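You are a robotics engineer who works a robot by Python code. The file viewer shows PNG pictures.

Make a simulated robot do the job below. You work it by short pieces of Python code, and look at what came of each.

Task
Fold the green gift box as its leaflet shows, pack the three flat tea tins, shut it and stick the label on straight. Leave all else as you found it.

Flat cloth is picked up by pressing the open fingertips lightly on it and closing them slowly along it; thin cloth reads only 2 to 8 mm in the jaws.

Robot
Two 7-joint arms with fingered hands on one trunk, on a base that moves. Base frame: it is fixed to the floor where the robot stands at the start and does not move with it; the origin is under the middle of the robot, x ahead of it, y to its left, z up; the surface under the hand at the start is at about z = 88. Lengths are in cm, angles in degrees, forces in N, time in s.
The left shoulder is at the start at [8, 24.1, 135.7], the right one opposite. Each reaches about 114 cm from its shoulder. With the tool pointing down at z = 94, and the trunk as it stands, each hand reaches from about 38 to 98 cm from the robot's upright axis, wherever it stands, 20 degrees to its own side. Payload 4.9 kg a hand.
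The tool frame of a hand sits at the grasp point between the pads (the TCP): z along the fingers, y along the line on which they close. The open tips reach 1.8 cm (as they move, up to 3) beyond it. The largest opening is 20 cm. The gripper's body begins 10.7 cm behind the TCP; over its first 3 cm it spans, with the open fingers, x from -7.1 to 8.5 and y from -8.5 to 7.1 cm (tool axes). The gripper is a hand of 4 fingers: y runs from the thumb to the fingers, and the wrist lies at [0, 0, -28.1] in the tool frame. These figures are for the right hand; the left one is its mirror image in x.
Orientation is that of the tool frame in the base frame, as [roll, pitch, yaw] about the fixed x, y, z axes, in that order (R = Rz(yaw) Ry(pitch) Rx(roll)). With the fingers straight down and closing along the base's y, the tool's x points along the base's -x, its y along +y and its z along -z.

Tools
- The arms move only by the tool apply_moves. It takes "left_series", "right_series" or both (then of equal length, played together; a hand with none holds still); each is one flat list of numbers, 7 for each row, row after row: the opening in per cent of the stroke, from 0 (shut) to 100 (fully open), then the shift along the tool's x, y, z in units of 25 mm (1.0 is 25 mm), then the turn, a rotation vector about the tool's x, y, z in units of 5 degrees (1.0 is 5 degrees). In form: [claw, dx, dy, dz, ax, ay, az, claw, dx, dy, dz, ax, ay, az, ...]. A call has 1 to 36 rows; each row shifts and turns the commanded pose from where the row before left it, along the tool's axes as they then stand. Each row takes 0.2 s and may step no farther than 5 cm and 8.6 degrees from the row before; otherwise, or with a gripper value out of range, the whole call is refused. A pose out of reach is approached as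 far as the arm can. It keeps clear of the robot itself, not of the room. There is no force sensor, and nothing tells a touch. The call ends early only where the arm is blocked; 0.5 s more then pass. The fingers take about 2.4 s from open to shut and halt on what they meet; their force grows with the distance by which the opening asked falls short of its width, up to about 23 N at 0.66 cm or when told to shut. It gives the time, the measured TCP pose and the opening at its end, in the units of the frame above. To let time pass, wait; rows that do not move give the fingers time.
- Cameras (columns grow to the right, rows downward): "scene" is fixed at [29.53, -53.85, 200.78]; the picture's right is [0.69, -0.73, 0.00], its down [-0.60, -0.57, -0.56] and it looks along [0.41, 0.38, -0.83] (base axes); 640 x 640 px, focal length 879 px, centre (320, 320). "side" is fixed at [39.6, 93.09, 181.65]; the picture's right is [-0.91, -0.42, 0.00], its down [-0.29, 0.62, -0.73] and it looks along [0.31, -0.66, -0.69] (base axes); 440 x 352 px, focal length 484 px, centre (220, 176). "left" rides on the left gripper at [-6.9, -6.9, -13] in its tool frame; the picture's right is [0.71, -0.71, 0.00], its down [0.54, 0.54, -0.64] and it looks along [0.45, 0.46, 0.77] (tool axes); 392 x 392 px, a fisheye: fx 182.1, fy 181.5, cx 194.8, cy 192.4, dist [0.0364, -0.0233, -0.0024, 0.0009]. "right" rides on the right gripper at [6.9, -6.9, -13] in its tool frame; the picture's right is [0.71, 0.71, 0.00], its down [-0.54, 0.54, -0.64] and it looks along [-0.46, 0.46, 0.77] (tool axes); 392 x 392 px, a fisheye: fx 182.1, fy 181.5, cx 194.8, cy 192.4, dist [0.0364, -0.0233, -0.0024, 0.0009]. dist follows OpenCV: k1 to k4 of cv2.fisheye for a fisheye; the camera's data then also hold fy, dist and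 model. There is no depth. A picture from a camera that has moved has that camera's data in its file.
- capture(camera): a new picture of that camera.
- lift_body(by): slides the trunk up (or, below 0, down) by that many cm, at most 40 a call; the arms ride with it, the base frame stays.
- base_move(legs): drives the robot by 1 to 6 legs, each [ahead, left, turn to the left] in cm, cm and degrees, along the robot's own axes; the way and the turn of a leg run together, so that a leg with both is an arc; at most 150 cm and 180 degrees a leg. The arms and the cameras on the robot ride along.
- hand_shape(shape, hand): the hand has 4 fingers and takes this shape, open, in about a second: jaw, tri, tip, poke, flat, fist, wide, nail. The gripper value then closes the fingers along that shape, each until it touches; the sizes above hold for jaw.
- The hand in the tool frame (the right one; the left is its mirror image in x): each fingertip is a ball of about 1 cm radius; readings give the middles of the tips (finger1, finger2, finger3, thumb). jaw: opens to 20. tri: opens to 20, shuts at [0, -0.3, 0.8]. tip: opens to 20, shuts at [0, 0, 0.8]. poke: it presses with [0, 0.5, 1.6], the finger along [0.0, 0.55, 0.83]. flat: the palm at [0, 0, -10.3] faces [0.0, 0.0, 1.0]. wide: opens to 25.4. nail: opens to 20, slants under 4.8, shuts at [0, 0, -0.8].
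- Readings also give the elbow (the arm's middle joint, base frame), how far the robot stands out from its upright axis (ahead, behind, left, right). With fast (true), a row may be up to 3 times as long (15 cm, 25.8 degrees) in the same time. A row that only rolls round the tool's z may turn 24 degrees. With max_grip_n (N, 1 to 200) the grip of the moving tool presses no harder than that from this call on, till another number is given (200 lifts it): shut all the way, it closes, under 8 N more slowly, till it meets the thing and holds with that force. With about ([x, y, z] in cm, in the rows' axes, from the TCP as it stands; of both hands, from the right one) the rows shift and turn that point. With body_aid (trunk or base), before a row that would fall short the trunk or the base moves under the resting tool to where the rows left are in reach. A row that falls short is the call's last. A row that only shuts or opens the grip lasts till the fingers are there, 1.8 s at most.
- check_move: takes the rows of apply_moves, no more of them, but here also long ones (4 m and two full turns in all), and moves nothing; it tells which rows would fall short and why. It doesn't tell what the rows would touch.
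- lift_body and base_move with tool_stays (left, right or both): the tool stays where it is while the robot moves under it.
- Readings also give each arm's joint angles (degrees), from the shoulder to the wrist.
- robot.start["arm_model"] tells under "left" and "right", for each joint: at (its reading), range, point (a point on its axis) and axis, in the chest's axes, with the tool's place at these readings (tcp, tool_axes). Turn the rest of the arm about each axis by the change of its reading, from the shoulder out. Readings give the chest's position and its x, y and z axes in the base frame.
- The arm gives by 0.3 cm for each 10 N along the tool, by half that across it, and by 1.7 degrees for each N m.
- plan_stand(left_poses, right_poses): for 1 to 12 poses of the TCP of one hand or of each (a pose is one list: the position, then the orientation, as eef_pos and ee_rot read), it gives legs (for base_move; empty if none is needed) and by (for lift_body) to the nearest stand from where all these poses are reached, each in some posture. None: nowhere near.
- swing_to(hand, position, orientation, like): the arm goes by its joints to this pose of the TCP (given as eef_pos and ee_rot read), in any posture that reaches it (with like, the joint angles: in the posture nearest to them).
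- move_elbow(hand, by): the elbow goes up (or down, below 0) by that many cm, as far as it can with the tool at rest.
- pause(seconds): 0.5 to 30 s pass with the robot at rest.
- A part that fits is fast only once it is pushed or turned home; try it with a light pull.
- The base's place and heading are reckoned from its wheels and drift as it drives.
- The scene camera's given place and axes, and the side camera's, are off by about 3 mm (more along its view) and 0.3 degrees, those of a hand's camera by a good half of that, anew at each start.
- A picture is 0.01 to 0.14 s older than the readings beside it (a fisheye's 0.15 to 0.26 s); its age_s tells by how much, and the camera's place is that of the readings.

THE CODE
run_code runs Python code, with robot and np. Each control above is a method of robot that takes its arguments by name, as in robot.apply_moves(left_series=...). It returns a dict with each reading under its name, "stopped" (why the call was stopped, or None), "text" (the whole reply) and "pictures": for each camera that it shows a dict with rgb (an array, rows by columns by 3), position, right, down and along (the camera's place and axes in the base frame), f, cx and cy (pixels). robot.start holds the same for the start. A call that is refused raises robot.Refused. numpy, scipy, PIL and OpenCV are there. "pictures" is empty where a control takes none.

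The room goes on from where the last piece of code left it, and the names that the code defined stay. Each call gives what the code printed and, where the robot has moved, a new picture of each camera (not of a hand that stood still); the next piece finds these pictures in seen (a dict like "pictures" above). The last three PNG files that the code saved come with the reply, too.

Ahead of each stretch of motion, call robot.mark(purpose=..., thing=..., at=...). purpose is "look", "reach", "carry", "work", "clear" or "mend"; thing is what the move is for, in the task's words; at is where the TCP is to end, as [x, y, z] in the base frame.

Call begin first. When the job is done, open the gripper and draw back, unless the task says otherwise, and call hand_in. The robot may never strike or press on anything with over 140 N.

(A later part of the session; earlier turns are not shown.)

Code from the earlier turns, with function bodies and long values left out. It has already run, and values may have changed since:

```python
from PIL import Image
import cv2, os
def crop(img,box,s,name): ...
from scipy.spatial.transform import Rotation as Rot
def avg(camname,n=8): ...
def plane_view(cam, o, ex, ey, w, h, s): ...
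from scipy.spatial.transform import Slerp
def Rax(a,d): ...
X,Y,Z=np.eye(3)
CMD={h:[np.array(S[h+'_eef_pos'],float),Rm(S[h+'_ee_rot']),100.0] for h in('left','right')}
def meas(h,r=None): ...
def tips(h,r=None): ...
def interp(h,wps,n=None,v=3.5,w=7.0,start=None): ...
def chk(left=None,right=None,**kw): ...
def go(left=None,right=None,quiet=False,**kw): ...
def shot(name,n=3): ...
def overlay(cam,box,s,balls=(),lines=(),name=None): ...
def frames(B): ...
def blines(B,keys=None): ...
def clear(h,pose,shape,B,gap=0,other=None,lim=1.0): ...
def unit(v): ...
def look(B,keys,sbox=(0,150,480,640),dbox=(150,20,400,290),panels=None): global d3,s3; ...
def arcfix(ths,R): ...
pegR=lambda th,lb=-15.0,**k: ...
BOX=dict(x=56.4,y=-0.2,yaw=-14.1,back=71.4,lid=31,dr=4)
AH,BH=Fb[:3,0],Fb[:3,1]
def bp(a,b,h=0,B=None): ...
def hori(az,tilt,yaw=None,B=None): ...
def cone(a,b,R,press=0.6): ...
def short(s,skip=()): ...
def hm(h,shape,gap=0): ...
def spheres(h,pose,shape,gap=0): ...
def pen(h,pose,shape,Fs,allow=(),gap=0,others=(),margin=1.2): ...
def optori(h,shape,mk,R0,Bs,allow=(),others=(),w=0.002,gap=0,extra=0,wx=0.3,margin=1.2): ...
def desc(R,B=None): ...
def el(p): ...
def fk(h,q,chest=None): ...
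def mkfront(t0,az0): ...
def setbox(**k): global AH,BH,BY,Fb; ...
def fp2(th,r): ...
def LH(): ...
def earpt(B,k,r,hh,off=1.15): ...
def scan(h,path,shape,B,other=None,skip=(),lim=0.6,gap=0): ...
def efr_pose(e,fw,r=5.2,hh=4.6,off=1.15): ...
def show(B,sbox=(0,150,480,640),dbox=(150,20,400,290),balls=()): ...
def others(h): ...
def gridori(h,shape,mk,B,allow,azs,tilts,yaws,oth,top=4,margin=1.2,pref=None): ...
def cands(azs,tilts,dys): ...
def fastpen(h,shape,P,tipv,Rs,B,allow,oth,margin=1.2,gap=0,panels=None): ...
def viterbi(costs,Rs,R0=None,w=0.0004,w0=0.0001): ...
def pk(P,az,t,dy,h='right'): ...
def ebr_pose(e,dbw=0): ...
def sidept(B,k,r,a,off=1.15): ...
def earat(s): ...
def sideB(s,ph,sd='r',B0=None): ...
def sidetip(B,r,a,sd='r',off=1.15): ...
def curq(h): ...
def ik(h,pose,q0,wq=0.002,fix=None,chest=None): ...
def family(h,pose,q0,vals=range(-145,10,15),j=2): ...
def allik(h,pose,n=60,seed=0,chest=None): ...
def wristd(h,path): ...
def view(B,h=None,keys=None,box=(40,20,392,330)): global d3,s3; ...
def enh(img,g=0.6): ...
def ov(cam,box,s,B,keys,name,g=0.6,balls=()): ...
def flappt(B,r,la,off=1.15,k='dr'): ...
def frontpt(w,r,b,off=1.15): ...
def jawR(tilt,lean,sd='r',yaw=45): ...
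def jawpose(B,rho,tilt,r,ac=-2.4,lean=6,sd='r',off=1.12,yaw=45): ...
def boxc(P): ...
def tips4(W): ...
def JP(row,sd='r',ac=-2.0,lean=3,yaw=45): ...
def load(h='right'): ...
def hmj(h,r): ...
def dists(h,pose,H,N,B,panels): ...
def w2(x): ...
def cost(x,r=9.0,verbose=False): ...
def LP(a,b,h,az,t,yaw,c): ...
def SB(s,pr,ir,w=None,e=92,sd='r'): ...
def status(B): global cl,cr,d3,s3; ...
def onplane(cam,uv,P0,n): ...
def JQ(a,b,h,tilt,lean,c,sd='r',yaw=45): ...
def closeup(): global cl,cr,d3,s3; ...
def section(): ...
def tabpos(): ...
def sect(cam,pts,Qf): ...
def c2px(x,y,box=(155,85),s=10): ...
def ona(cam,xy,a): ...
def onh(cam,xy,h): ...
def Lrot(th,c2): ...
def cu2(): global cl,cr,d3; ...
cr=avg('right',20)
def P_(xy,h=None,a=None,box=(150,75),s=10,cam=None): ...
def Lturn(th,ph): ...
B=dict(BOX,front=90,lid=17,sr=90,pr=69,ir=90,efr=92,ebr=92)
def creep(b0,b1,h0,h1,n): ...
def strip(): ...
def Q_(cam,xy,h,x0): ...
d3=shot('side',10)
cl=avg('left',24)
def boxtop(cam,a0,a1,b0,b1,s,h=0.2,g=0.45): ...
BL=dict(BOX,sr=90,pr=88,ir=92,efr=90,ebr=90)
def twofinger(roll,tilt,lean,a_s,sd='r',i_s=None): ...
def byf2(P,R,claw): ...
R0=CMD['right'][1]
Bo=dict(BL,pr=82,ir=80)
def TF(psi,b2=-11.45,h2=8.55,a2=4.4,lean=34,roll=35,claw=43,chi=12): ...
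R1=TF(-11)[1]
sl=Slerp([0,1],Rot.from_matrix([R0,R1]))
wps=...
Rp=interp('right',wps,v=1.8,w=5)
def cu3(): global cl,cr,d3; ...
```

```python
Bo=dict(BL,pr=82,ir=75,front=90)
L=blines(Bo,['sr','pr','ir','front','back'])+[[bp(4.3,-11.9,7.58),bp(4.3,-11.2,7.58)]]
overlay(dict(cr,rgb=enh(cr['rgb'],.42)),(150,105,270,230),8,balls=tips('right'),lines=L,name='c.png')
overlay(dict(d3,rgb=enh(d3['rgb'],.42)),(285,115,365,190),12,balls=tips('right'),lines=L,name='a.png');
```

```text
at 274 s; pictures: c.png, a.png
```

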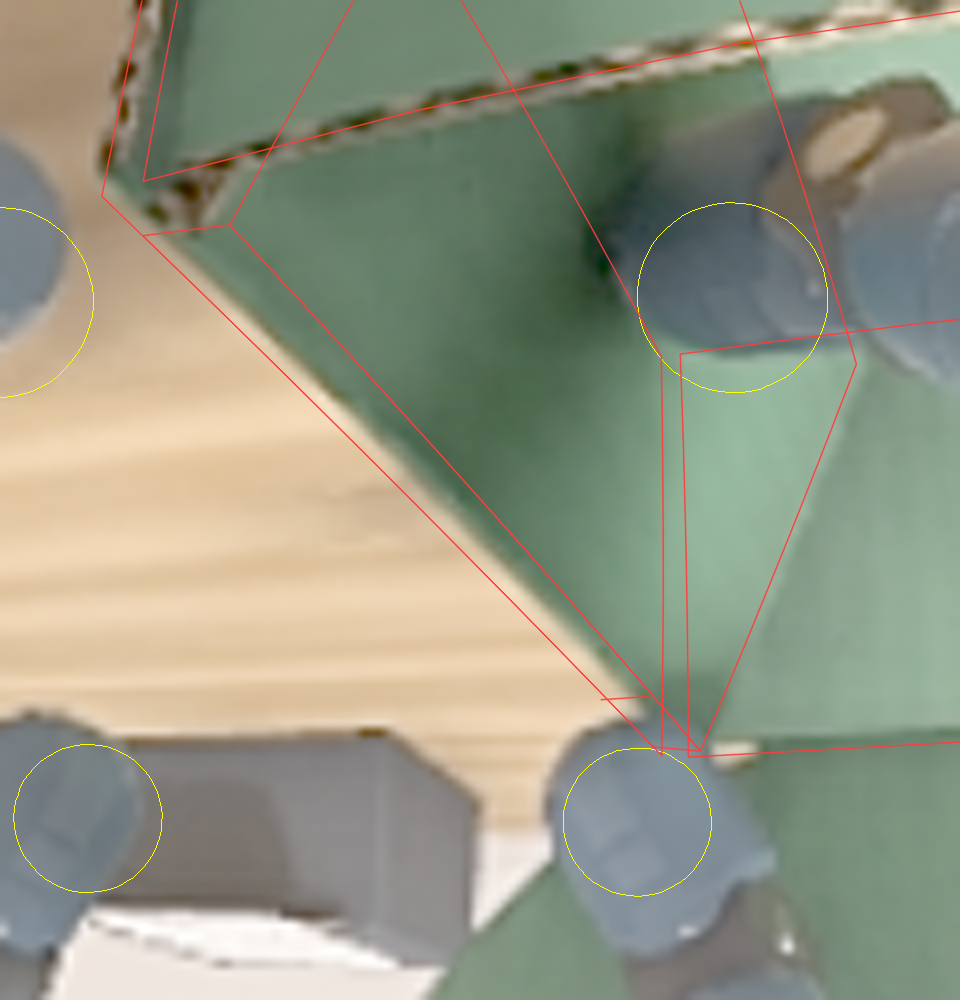

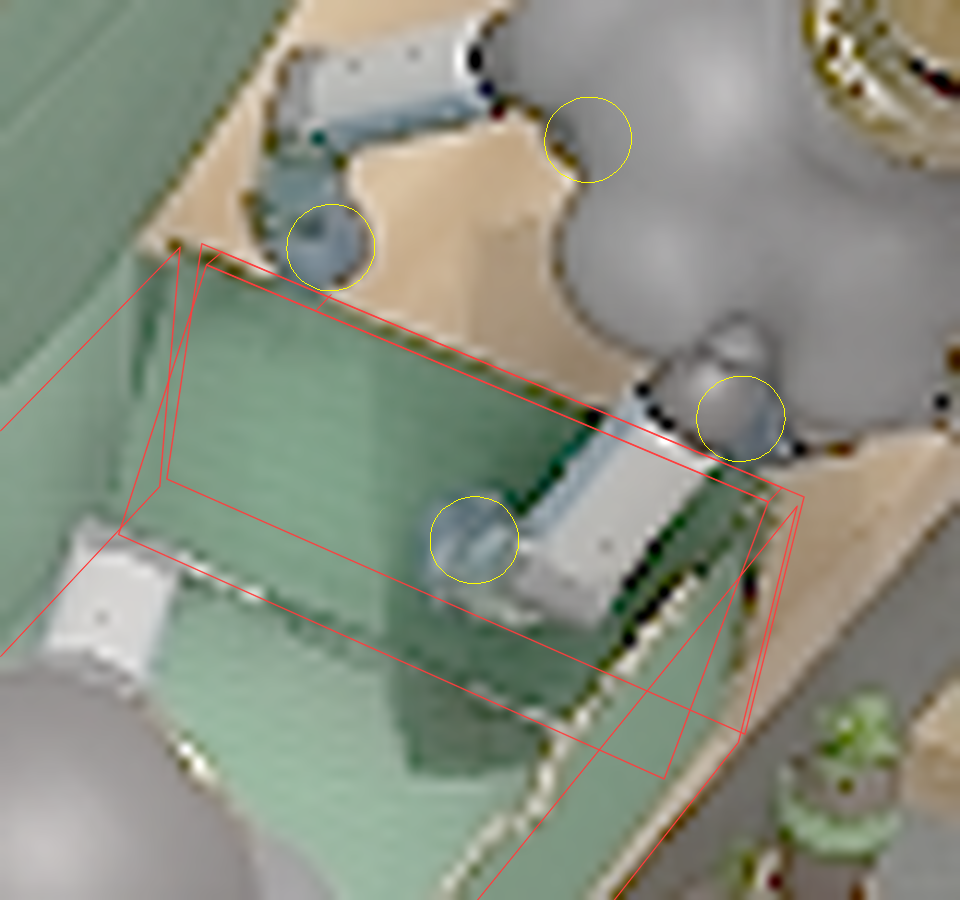

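```python
path=[TF(-11,b2=-11.35,h2=h) for h in(8.7,8.3,8.0,7.9)]+[TF(ps,b2=-11.35,h2=7.9) for ps in np.linspace(-9.5,0.5,10)]
path+=[path[-1]]
robot.mark(purpose='work',thing='right inner side panel, tabs into slots',at=[float(v) for v in path[-1][0]])
go(right=path)
print([boxc(t).round(2) for t in tips('right')],[boxc(t).round(2) for t in tips4(CMD['right'])])
cu3()
```

```text
t 277.8 stopped None
right jaw p [ 56.18 -15.44  95.36] err [-0.04  0.02  0.53] rerr [ 0.85 -1.42 -1.12] gap 8.57 q [30.2, 83.4, -127.4, 125.2, 37.2, -90.8, 90.0] elb [47.82, -43.64, 137.83]
   tips tool [[5.59, 0.08, 0.92], [-0.09, 5.15, 0.8], [-5.21, 0.05, 0.83], [0.02, -5.33, 0.79]]
   tips base [[55.5, -10.79, 92.19], [60.95, -13.76, 96.6], [57.74, -20.22, 96.97], [52.04, -17.72, 92.77]]
[array([-1.64, -9.73,  4.09]), array([  4.28, -11.59,   8.5 ]), array([  2.36, -18.55,   8.87]), array([ -3.71, -17.2 ,   4.67])] [array([ -1.73, -10.1 ,   3.67]), array([  4.4 , -11.35,   7.8 ]), array([  2.54, -18.59,   8.38]), array([ -3.59, -17.34,   4.25])]
at 278 s; pictures: scene, right, side, c.png, a.png
```

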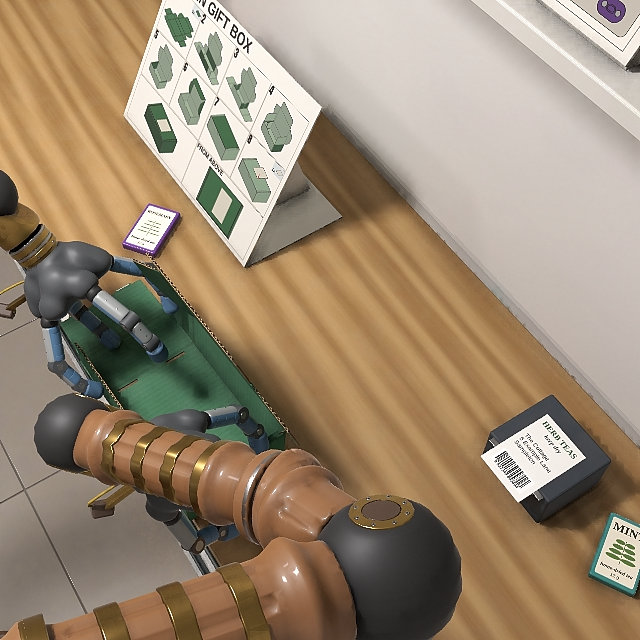

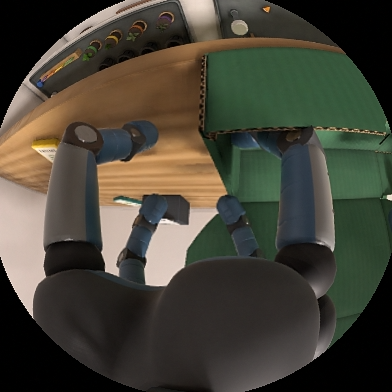

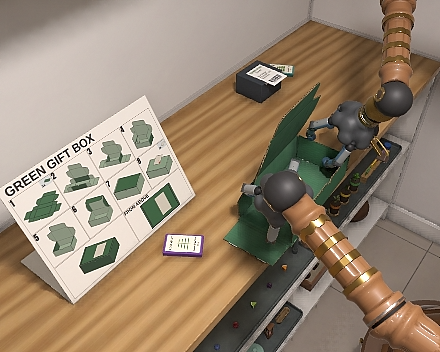

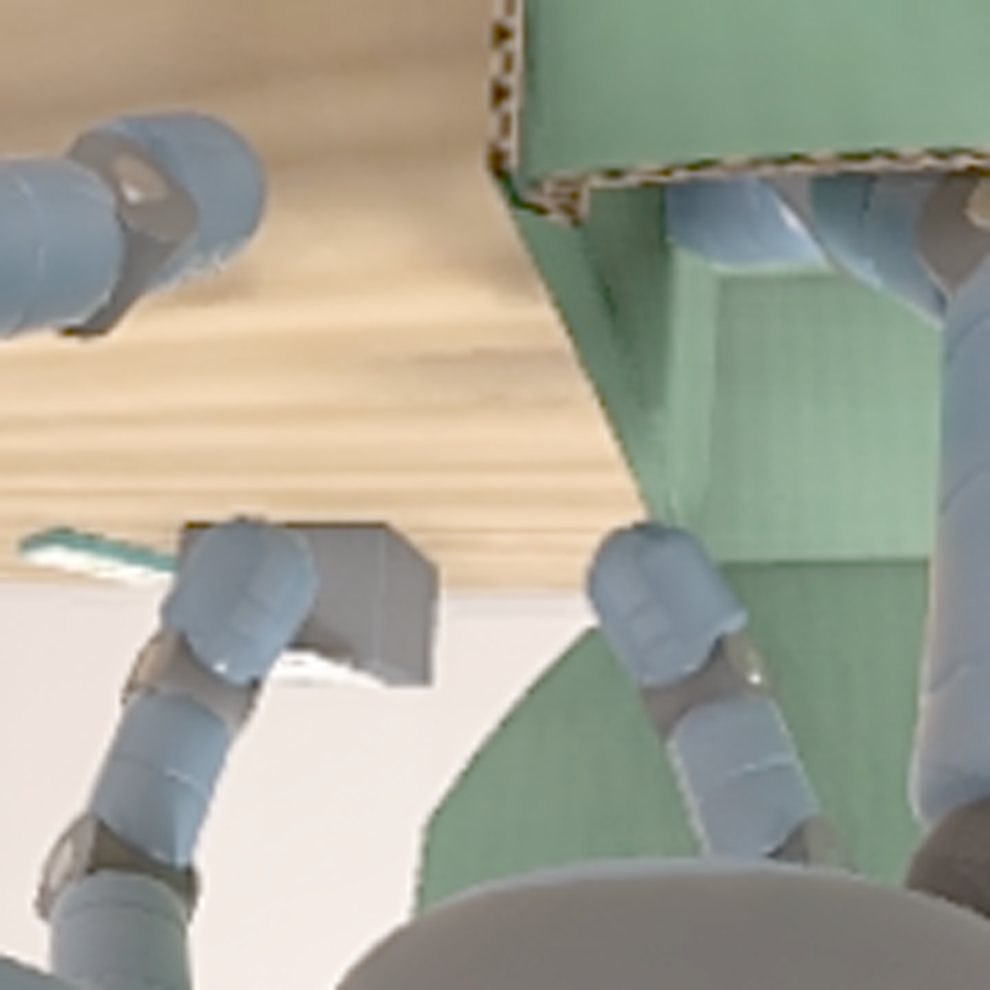

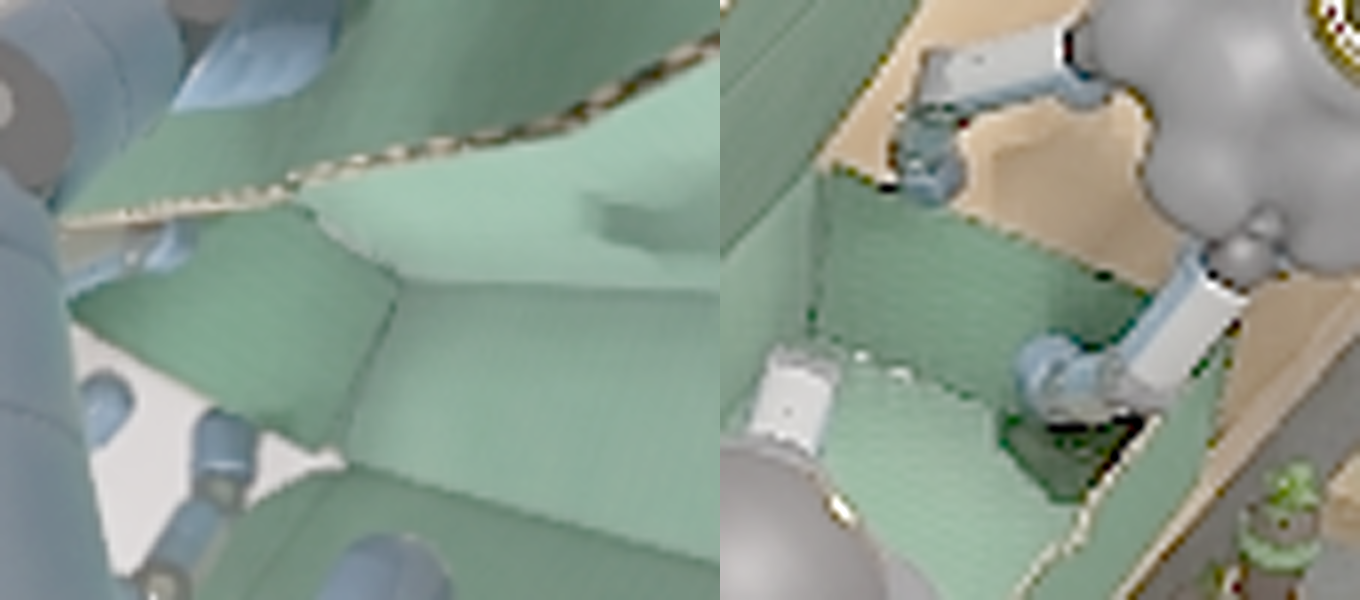

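```python
path=[TF(0.5+6*s,b2=-11.35+0.25*s,h2=7.9) for s in np.linspace(1/7,1,7)]
path+=[path[-1]]
go(right=path)
print([boxc(t).round(2) for t in tips('right')],[boxc(t).round(2) for t in tips4(CMD['right'])])
cu3(); ov(cr,(190,115,260,215),10,B,None,'c.png',0.42);
```

```text
t 279.9 stopped None
right jaw p [ 56.34 -15.72  95.3 ] err [-0.16 -0.    0.47] rerr [ 1.2  -1.35 -2.58] gap 8.57 q [31.2, 85.1, -129.2, 126.6, 34.7, -87.4, 87.6] elb [47.62, -44.38, 139.03]
   tips tool [[5.59, 0.08, 0.92], [-0.21, 5.08, 0.71], [-5.21, 0.05, 0.83], [0.02, -5.33, 0.79]]
   tips base [[55.3, -11.13, 92.15], [60.9, -13.78, 96.65], [58.27, -20.37, 96.89], [52.39, -18.31, 92.7]]
[array([ -1.78, -10.1 ,   4.05]), array([  4.22, -11.63,   8.55]), array([  2.91, -18.59,   8.79]), array([ -3.25, -17.71,   4.6 ])] [array([ -1.83, -10.5 ,   3.67]), array([  4.4, -11.1,   7.8]), array([  3.3 , -18.49,   8.38]), array([ -2.92, -17.89,   4.25])]
at 280 s; pictures: scene, right, side, a.png, c.png
```

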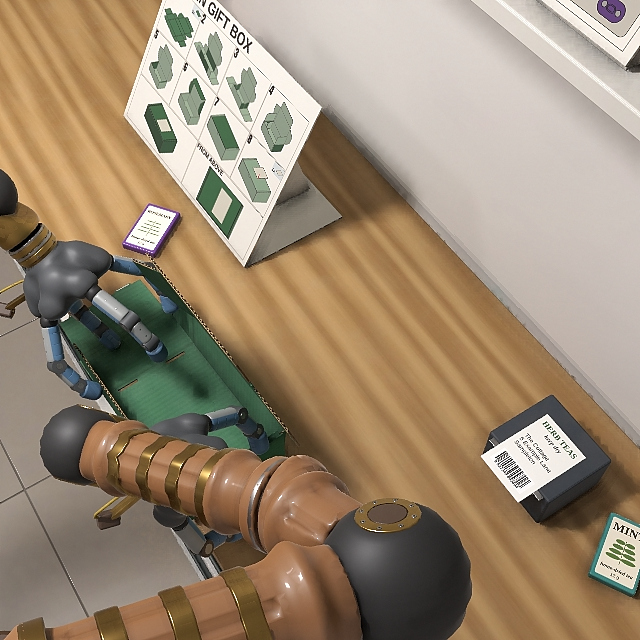

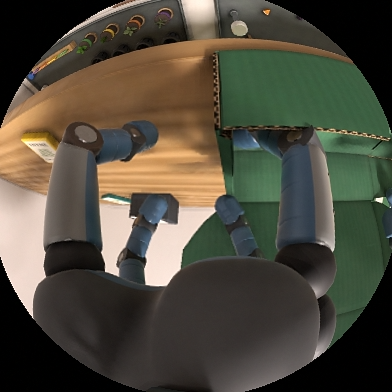

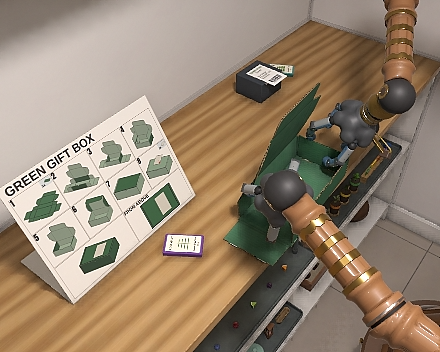

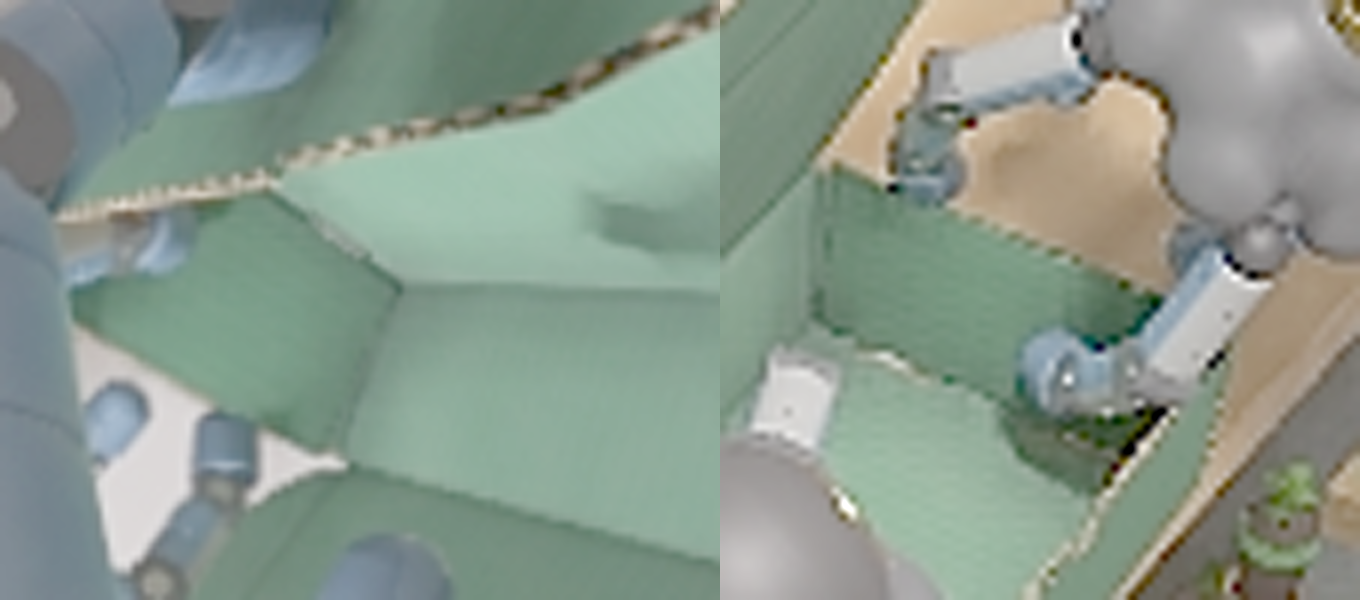

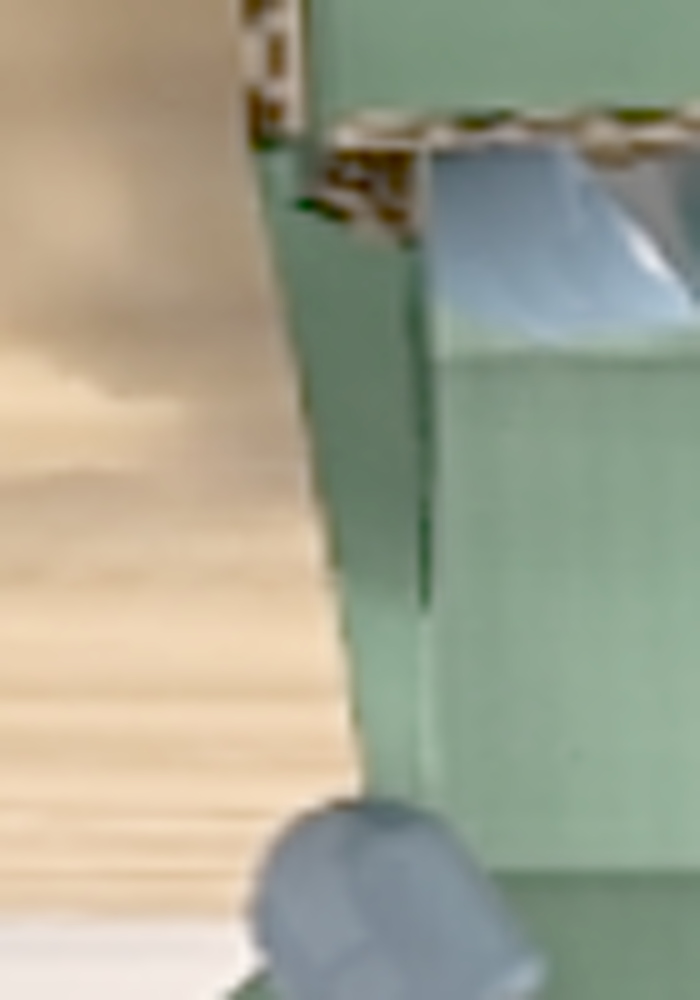

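```python
path=[TF(ps,b2=b,h2=h) for ps,b,h in[(6,-11.1,8.3),(5.5,-11.05,8.75),(6,-10.98,9.0),(6.2,-10.95,9.0),(6.2,-10.95,8.7),(6.2,-10.95,8.4),(6.2,-10.95,8.1),(6.2,-10.95,7.9),(6.2,-10.95,7.9)]]
robot.mark(purpose='work',thing='spine of the right side wall, tabs into slots',at=[float(v) for v in path[-1][0]])
go(right=path)
print([boxc(t).round(2) for t in tips('right')],[boxc(t).round(2) for t in tips4(CMD['right'])])
cu3(); ov(cr,(190,115,260,215),10,B,None,'c.png',0.42);
```

```text
t 282.2 stopped None
right jaw p [ 56.65 -15.72  95.23] err [ 0.13 -0.17  0.4 ] rerr [ 1.91 -1.3  -2.8 ] gap 8.56 q [31.4, 84.7, -129.1, 126.2, 34.5, -87.0, 87.9] elb [47.34, -44.56, 138.93]
   tips tool [[5.56, 0.07, 0.77], [-0.11, 5.25, 0.77], [-5.21, 0.05, 0.83], [0.02, -5.33, 0.79]]
   tips base [[55.57, -11.07, 92.27], [61.37, -13.69, 96.57], [58.54, -20.4, 96.76], [52.68, -18.24, 92.6]]
[array([-1.52, -9.99,  4.17]), array([  4.67, -11.45,   8.47]), array([  3.18, -18.58,   8.66]), array([ -2.98, -17.58,   4.5 ])] [array([ -1.82, -10.32,   3.67]), array([  4.4 , -10.95,   7.8 ]), array([  3.26, -18.34,   8.38]), array([ -2.96, -17.7 ,   4.25])]
at 282 s; pictures: scene, side, a.png, c.png
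```

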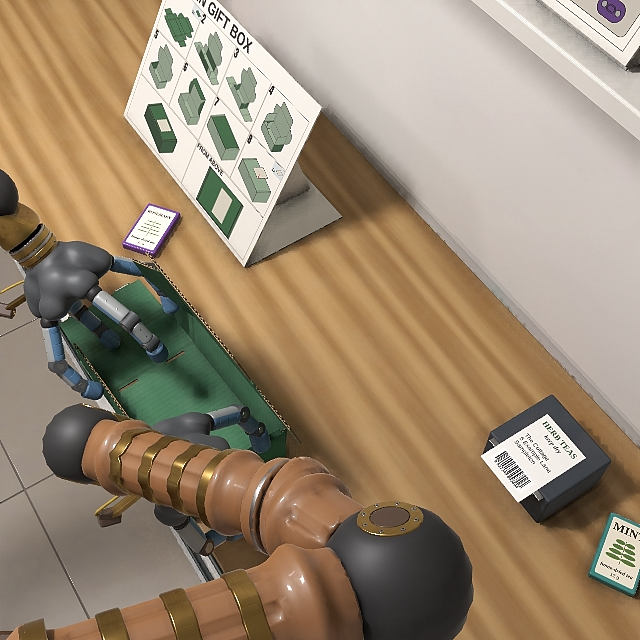

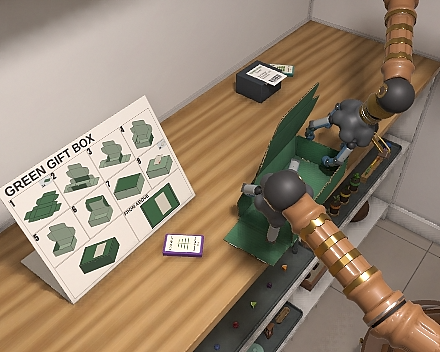

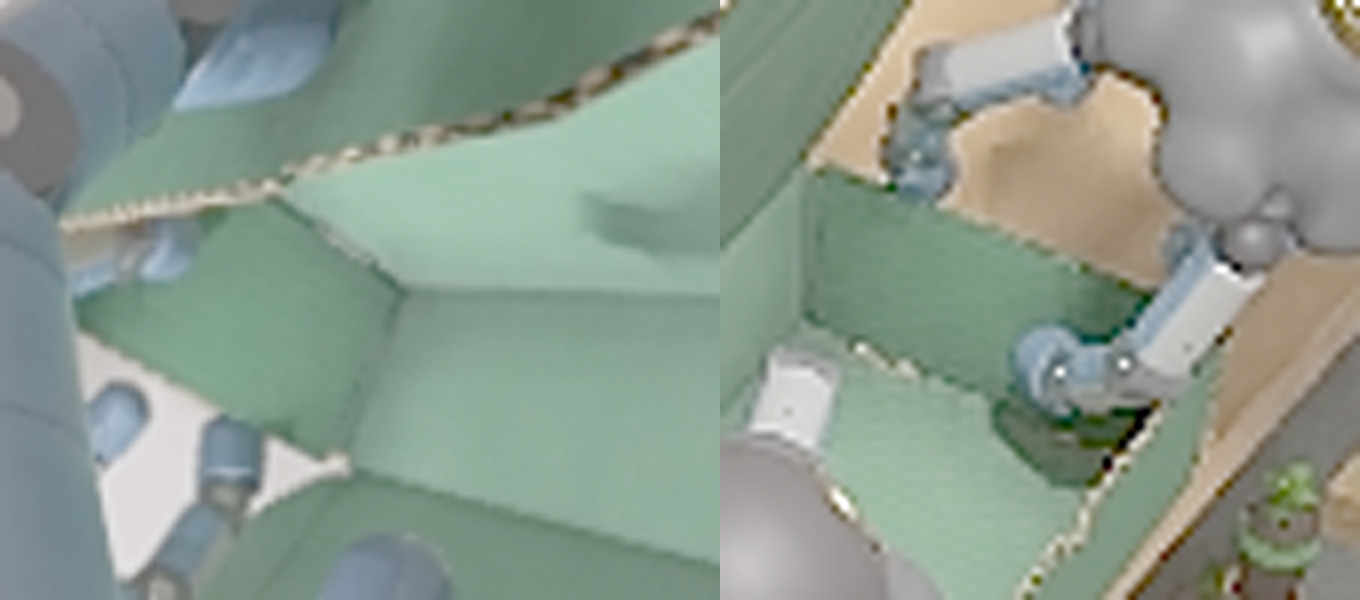

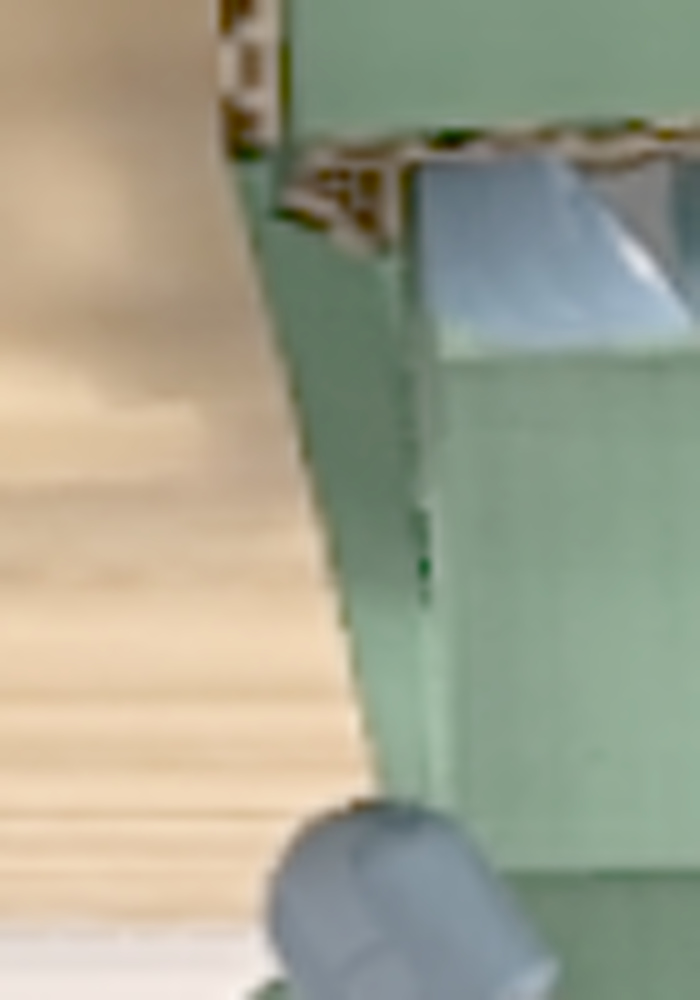

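```python
cr=avg('right',24); print(boxc(cr['position']).round(2))
ov(cr,(200,45,260,215),6.5,B,None,'c.png',0.42)
a=ov(cr,(212,115,252,165),22,B,None,'b.png',0.42)
def A_(xy,a,box=(190,115),s=10): return P_(xy,a=a,box=box,s=s)
print('outer top',A_((250,150),-7.74),'spine0',A_((280,212),-7.2),'apex',A_((388,245),-7.2),'inner edge',A_((398,170),-7.2),'back bot',A_((440,355),7.2),'back top',A_((445,860),7.2))
d3=shot('side',24); cl=avg('left',24)
a=ov(d3,(290,135,345,185),12,B,None,None,0.45); b=ov(cl,(110,140,170,200),10,B,None,None,0.4); Image.fromarray(np.hstack([a[:600],b[:600]])).save('a.png')
```

```text
[-14.49 -11.08  12.45]
outer top [ -7.74 -11.76   7.57] spine0 [ -7.2  -11.68   7.56] apex [ -7.2  -11.18   7.77] inner edge [ -7.2  -11.11   7.35] back bot [  7.2  -10.75   0.33] back top [  7.2  -10.91   7.27]
at 282 s; pictures: c.png, b.png, a.png
```

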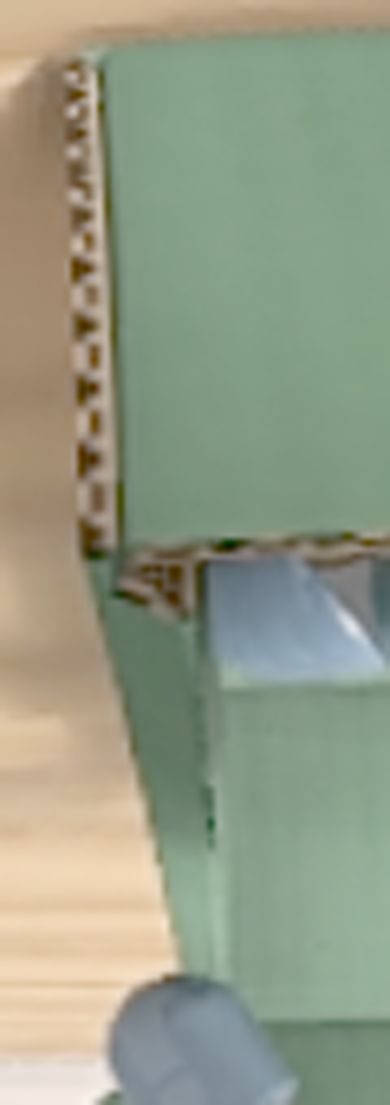

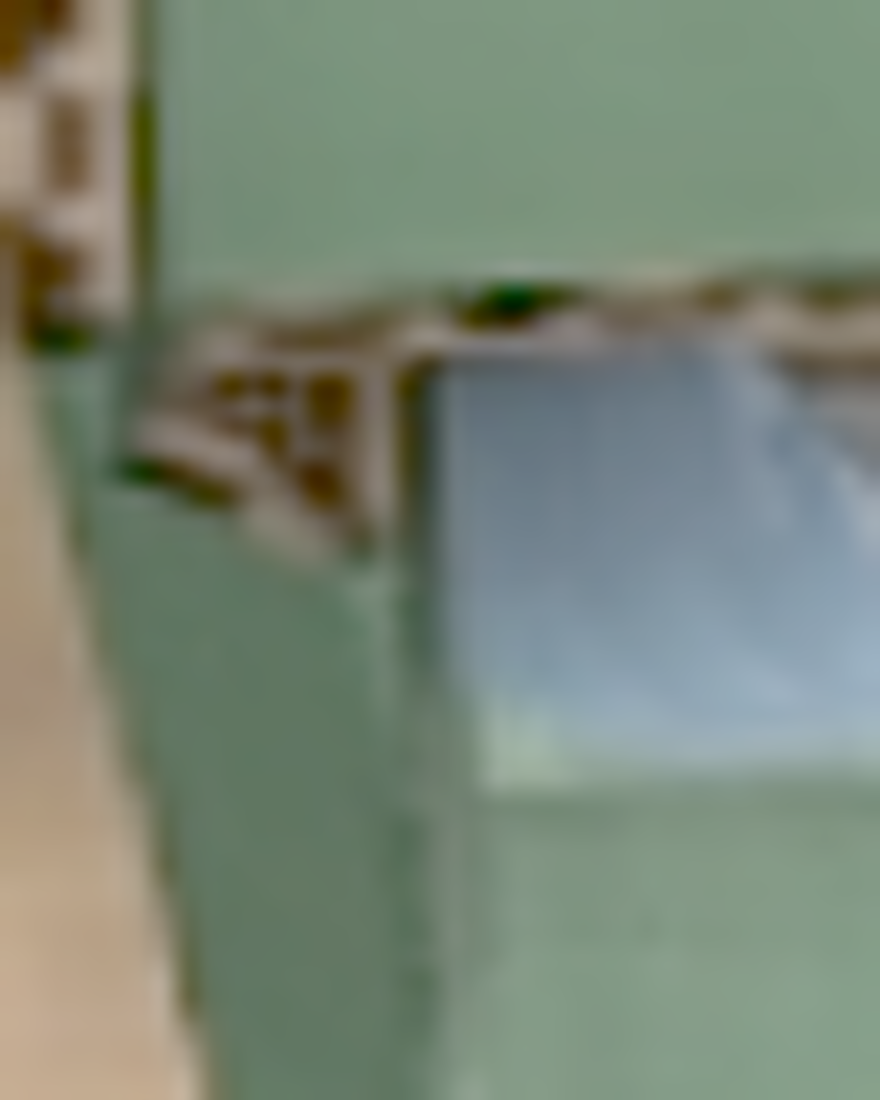

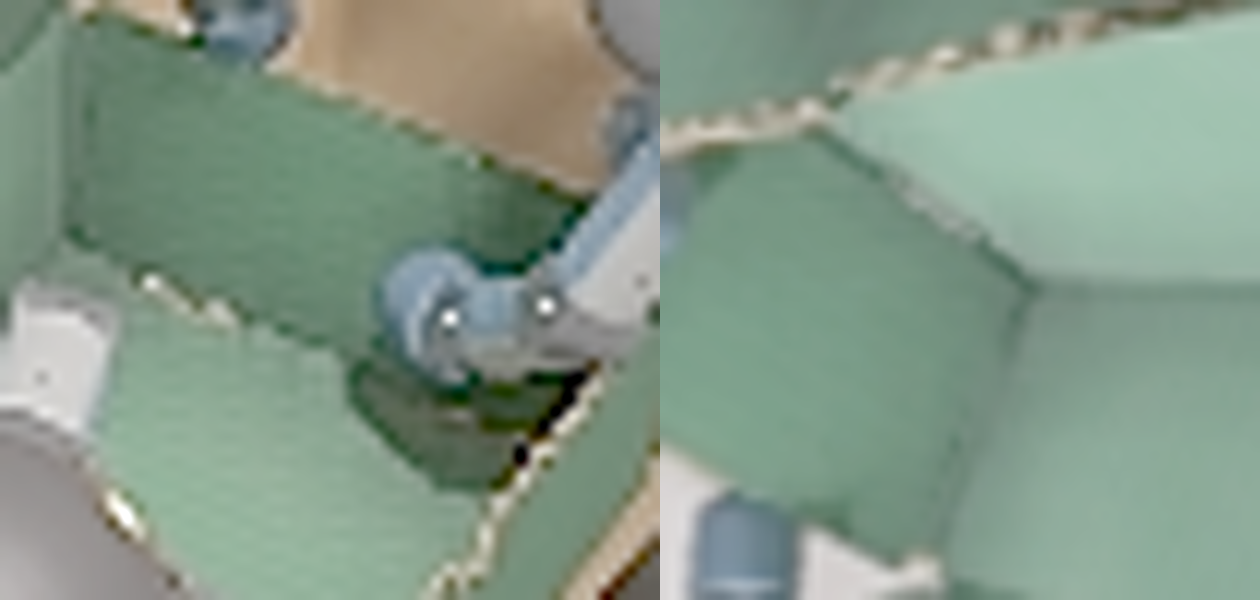

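```python
path=[TF(6.2+1.8*s,b2=-10.95+0.3*s,h2=7.9-1.0*s) for s in(0.2,0.4,0.6,0.8,1,1,1)]
robot.mark(purpose='work',thing='spine of the right side wall, tabs into slots',at=[float(v) for v in path[-1][0]])
go(right=path)
print([boxc(t).round(2) for t in tips('right')],[boxc(t).round(2) for t in tips4(CMD['right'])])
def cu4():
    global cr,d3,cl
    cr=avg('right',16); d3=shot('side',16); cl=avg('left',16)
    ov(cr,(205,112,260,215),10,B,None,'c.png',0.42)
    a=ov(d3,(290,135,345,185),12,B,None,None,0.45); b=ov(cl,(110,140,170,200),10,B,None,None,0.4); Image.fromarray(np.hstack([a[:600],b[:600]])).save('a.png')
cu4()
```

```text
t 284.1 stopped None
right jaw p [ 56.51 -15.38  95.01] err [-0.14  0.02  1.18] rerr [ 2.7  -2.13 -3.29] gap 8.48 q [31.6, 84.3, -129.8, 126.1, 32.3, -86.2, 87.7] elb [47.61, -44.41, 138.48]
   tips tool [[4.9, 0.14, 0.66], [-0.89, 5.09, 0.75], [-5.21, 0.05, 0.83], [0.02, -5.33, 0.79]]
   tips base [[55.56, -11.24, 92.48], [61.24, -14.01, 96.73], [58.48, -20.04, 96.52], [52.64, -17.96, 92.29]]
[array([ -1.5 , -10.16,   4.38]), array([  4.61, -11.78,   8.63]), array([  3.06, -18.23,   8.42]), array([ -3.07, -17.31,   4.19])] [array([ -1.84, -10.21,   2.67]), array([  4.4 , -10.65,   6.8 ]), array([  3.5 , -18.07,   7.38]), array([ -2.74, -17.63,   3.25])]
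at 284 s; pictures: scene, right, side, c.png, a.png
```

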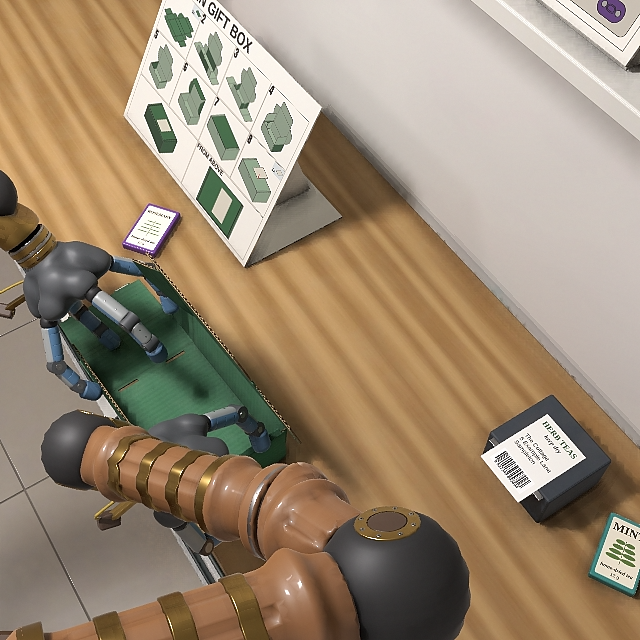

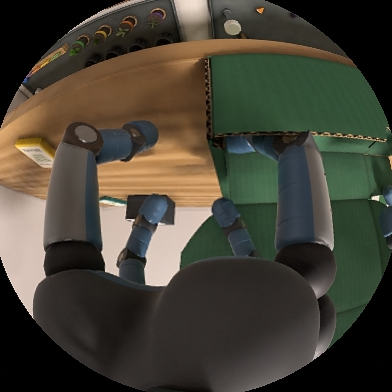

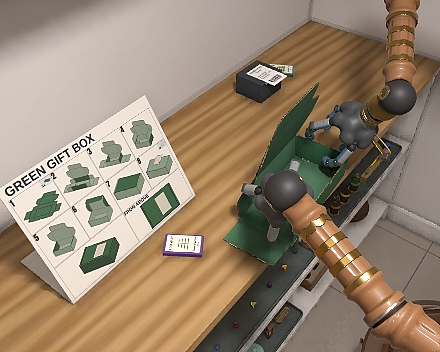

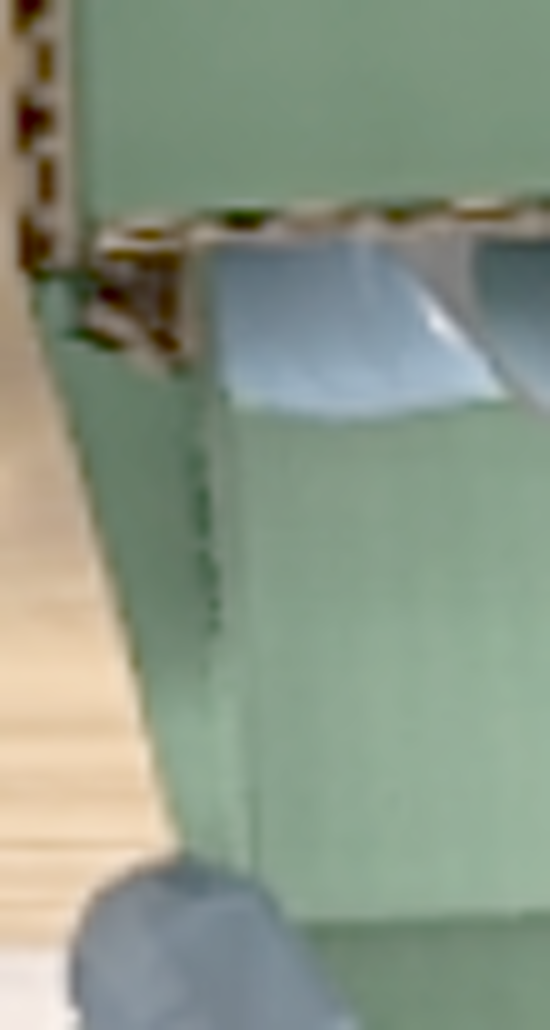

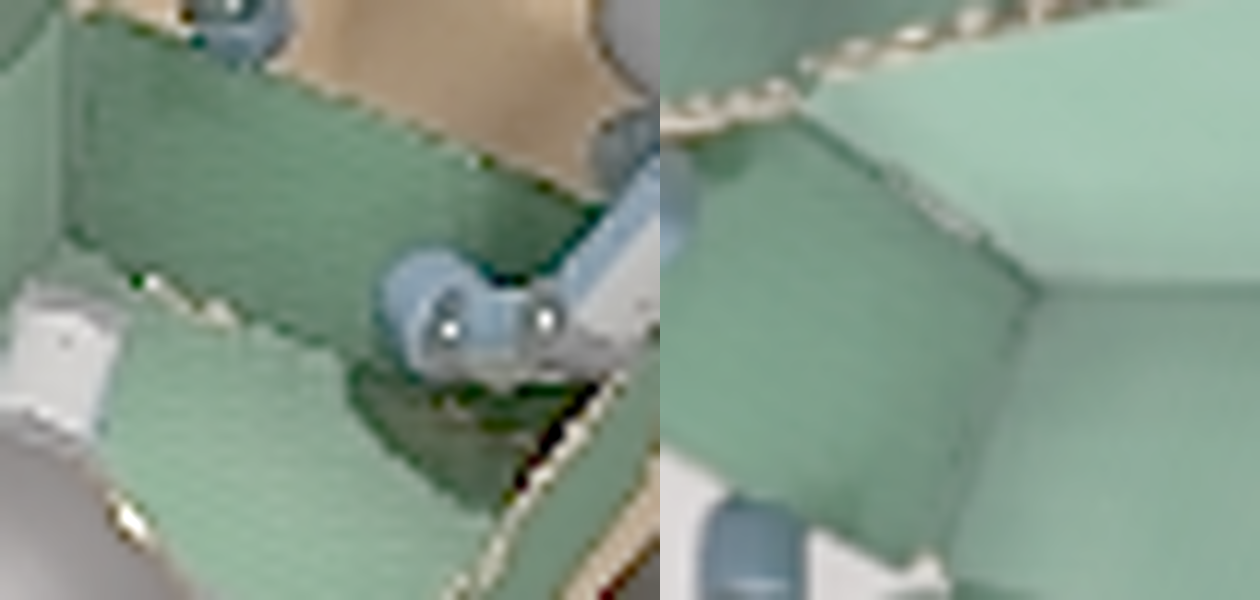

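```python
cl=avg('left',24); d3=shot('side',16)
def wallview(cam,key,b0,b1,h0,h1,s,Bx,g=0.42,da=0):
    F=frames(Bx)[key]; up=F[:3,0]; o=F[:3,3]+AH*da
    im=plane_view(dict(cam,rgb=enh(cam['rgb'],g)),o+BH*b1+up*h1,-BH,-up,b1-b0,h1-h0,s).copy()
    for b in np.arange(np.ceil(b0),b1):
        c=int((b1-b)*s); cv2.line(im,(c,0),(c,10),(255,0,0),1); cv2.putText(im,f'{b:g}',(c-8,22),0,0.4,(255,0,0),1)
    for a in np.arange(np.ceil(h0),h1):
        r=int((h1-a)*s); cv2.line(im,(0,r),(im.shape[1],r),(255,0,0),1) if a==7 else cv2.line(im,(0,r),(10,r),(255,0,0),1); cv2.putText(im,f'{a:g}',(12,r+4),0,0.4,(255,0,0),1)
    return im
Bx=dict(BOX,front=88,back=87)
Image.fromarray(np.vstack([wallview(cl,'front',4,20,-1,9,60,Bx),wallview(cl,'back',4,20,-1,9,60,Bx)])).save('a.png')
st=robot.start['pictures']['scene']; 
crop(enh(st['rgb'],.6),(0,250,330,640),3.2,'b.png')
```

```text
at 284 s; pictures: a.png, b.png
```

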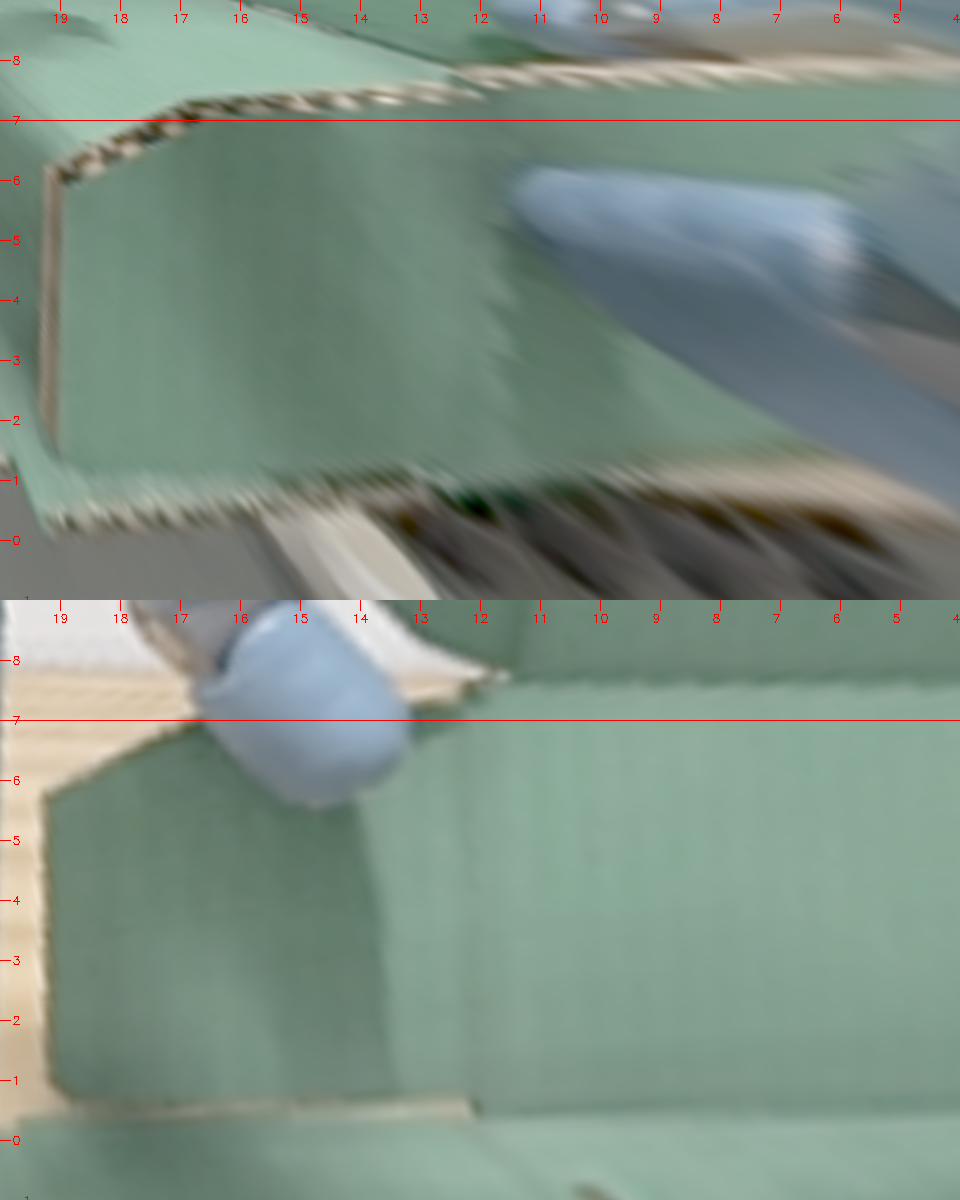

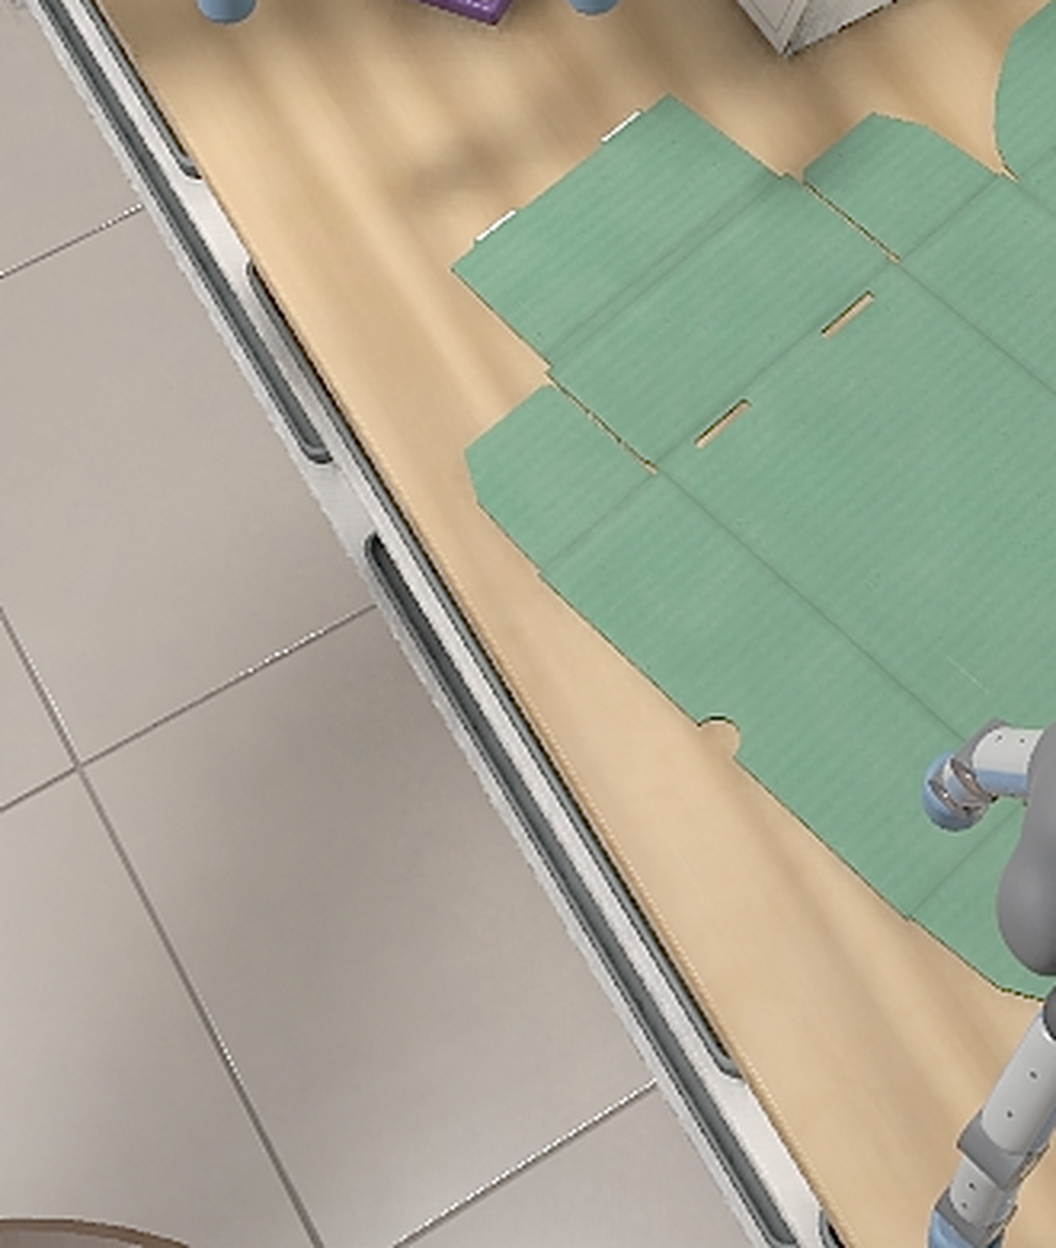

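```python
path=[TF(ps,b2=b,h2=h,a2=a) for ps,b,h,a in[(7,-10.75,7.6,4.4),(6,-10.85,8.3,4.5),(4,-10.85,8.9,4.7),(2,-10.85,9.1,4.95),(0.5,-10.85,9.0,5.05),(0,-10.85,8.7,5.05),(0,-10.85,8.4,5.05),(0,-10.8,8.15,5.05),(0,-10.78,8.0,5.05),(0,-10.78,8.0,5.05)]]
print(short(clear('right',TF(5,b2=-10.9,h2=8.5,a2=5.05),'jaw',BL,gap=8.6,lim=1.2),('/e',)))
robot.mark(purpose='mend',thing='spine of the right side wall, tabs into slots',at=[float(v) for v in path[-1][0]])
go(right=path)
print([boxc(t).round(2) for t in tips('right')],[boxc(t).round(2) for t in tips4(CMD['right'])])
cu4(); ov(cr,(190,112,260,215),10,B,None,'c.png',0.42);
```

```text
f1/front:1.1 f1/sr:0.9 f1_tip/sr:0.6 f2_tip/sr:0.3 f1/pr:0.4 f1_tip/pr:1.0 f2_tip/pr:-0.1 f1/ir:0.1 f1_tip/ir:-0.1 f2_tip/ir:-0.1
t 286.6 stopped None
right jaw p [ 56.86 -14.67  95.23] err [-0.09  0.31  0.3 ] rerr [0.42 0.24 0.54] gap 8.45 q [29.1, 83.8, -126.8, 123.8, 39.1, -89.5, 87.9] elb [48.04, -42.4, 138.24]
   tips tool [[4.86, 0.23, 0.79], [-0.02, 5.4, 0.89], [-5.21, 0.05, 0.83], [0.02, -5.33, 0.79]]
   tips base [[56.24, -10.6, 92.52], [61.87, -12.75, 96.3], [58.56, -19.4, 96.83], [52.69, -17.05, 92.78]]
[array([-0.96, -9.4 ,  4.42]), array([  4.98, -10.42,   8.2 ]), array([  3.01, -17.59,   8.73]), array([ -3.2 , -16.42,   4.68])] [array([-1.07, -9.48,  3.77]), array([  5.05, -10.78,   7.9 ]), array([  3.12, -18.  ,   8.48]), array([ -3.  , -16.7 ,   4.35])]
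at 287 s; pictures: scene, right, side, a.png, c.png
```

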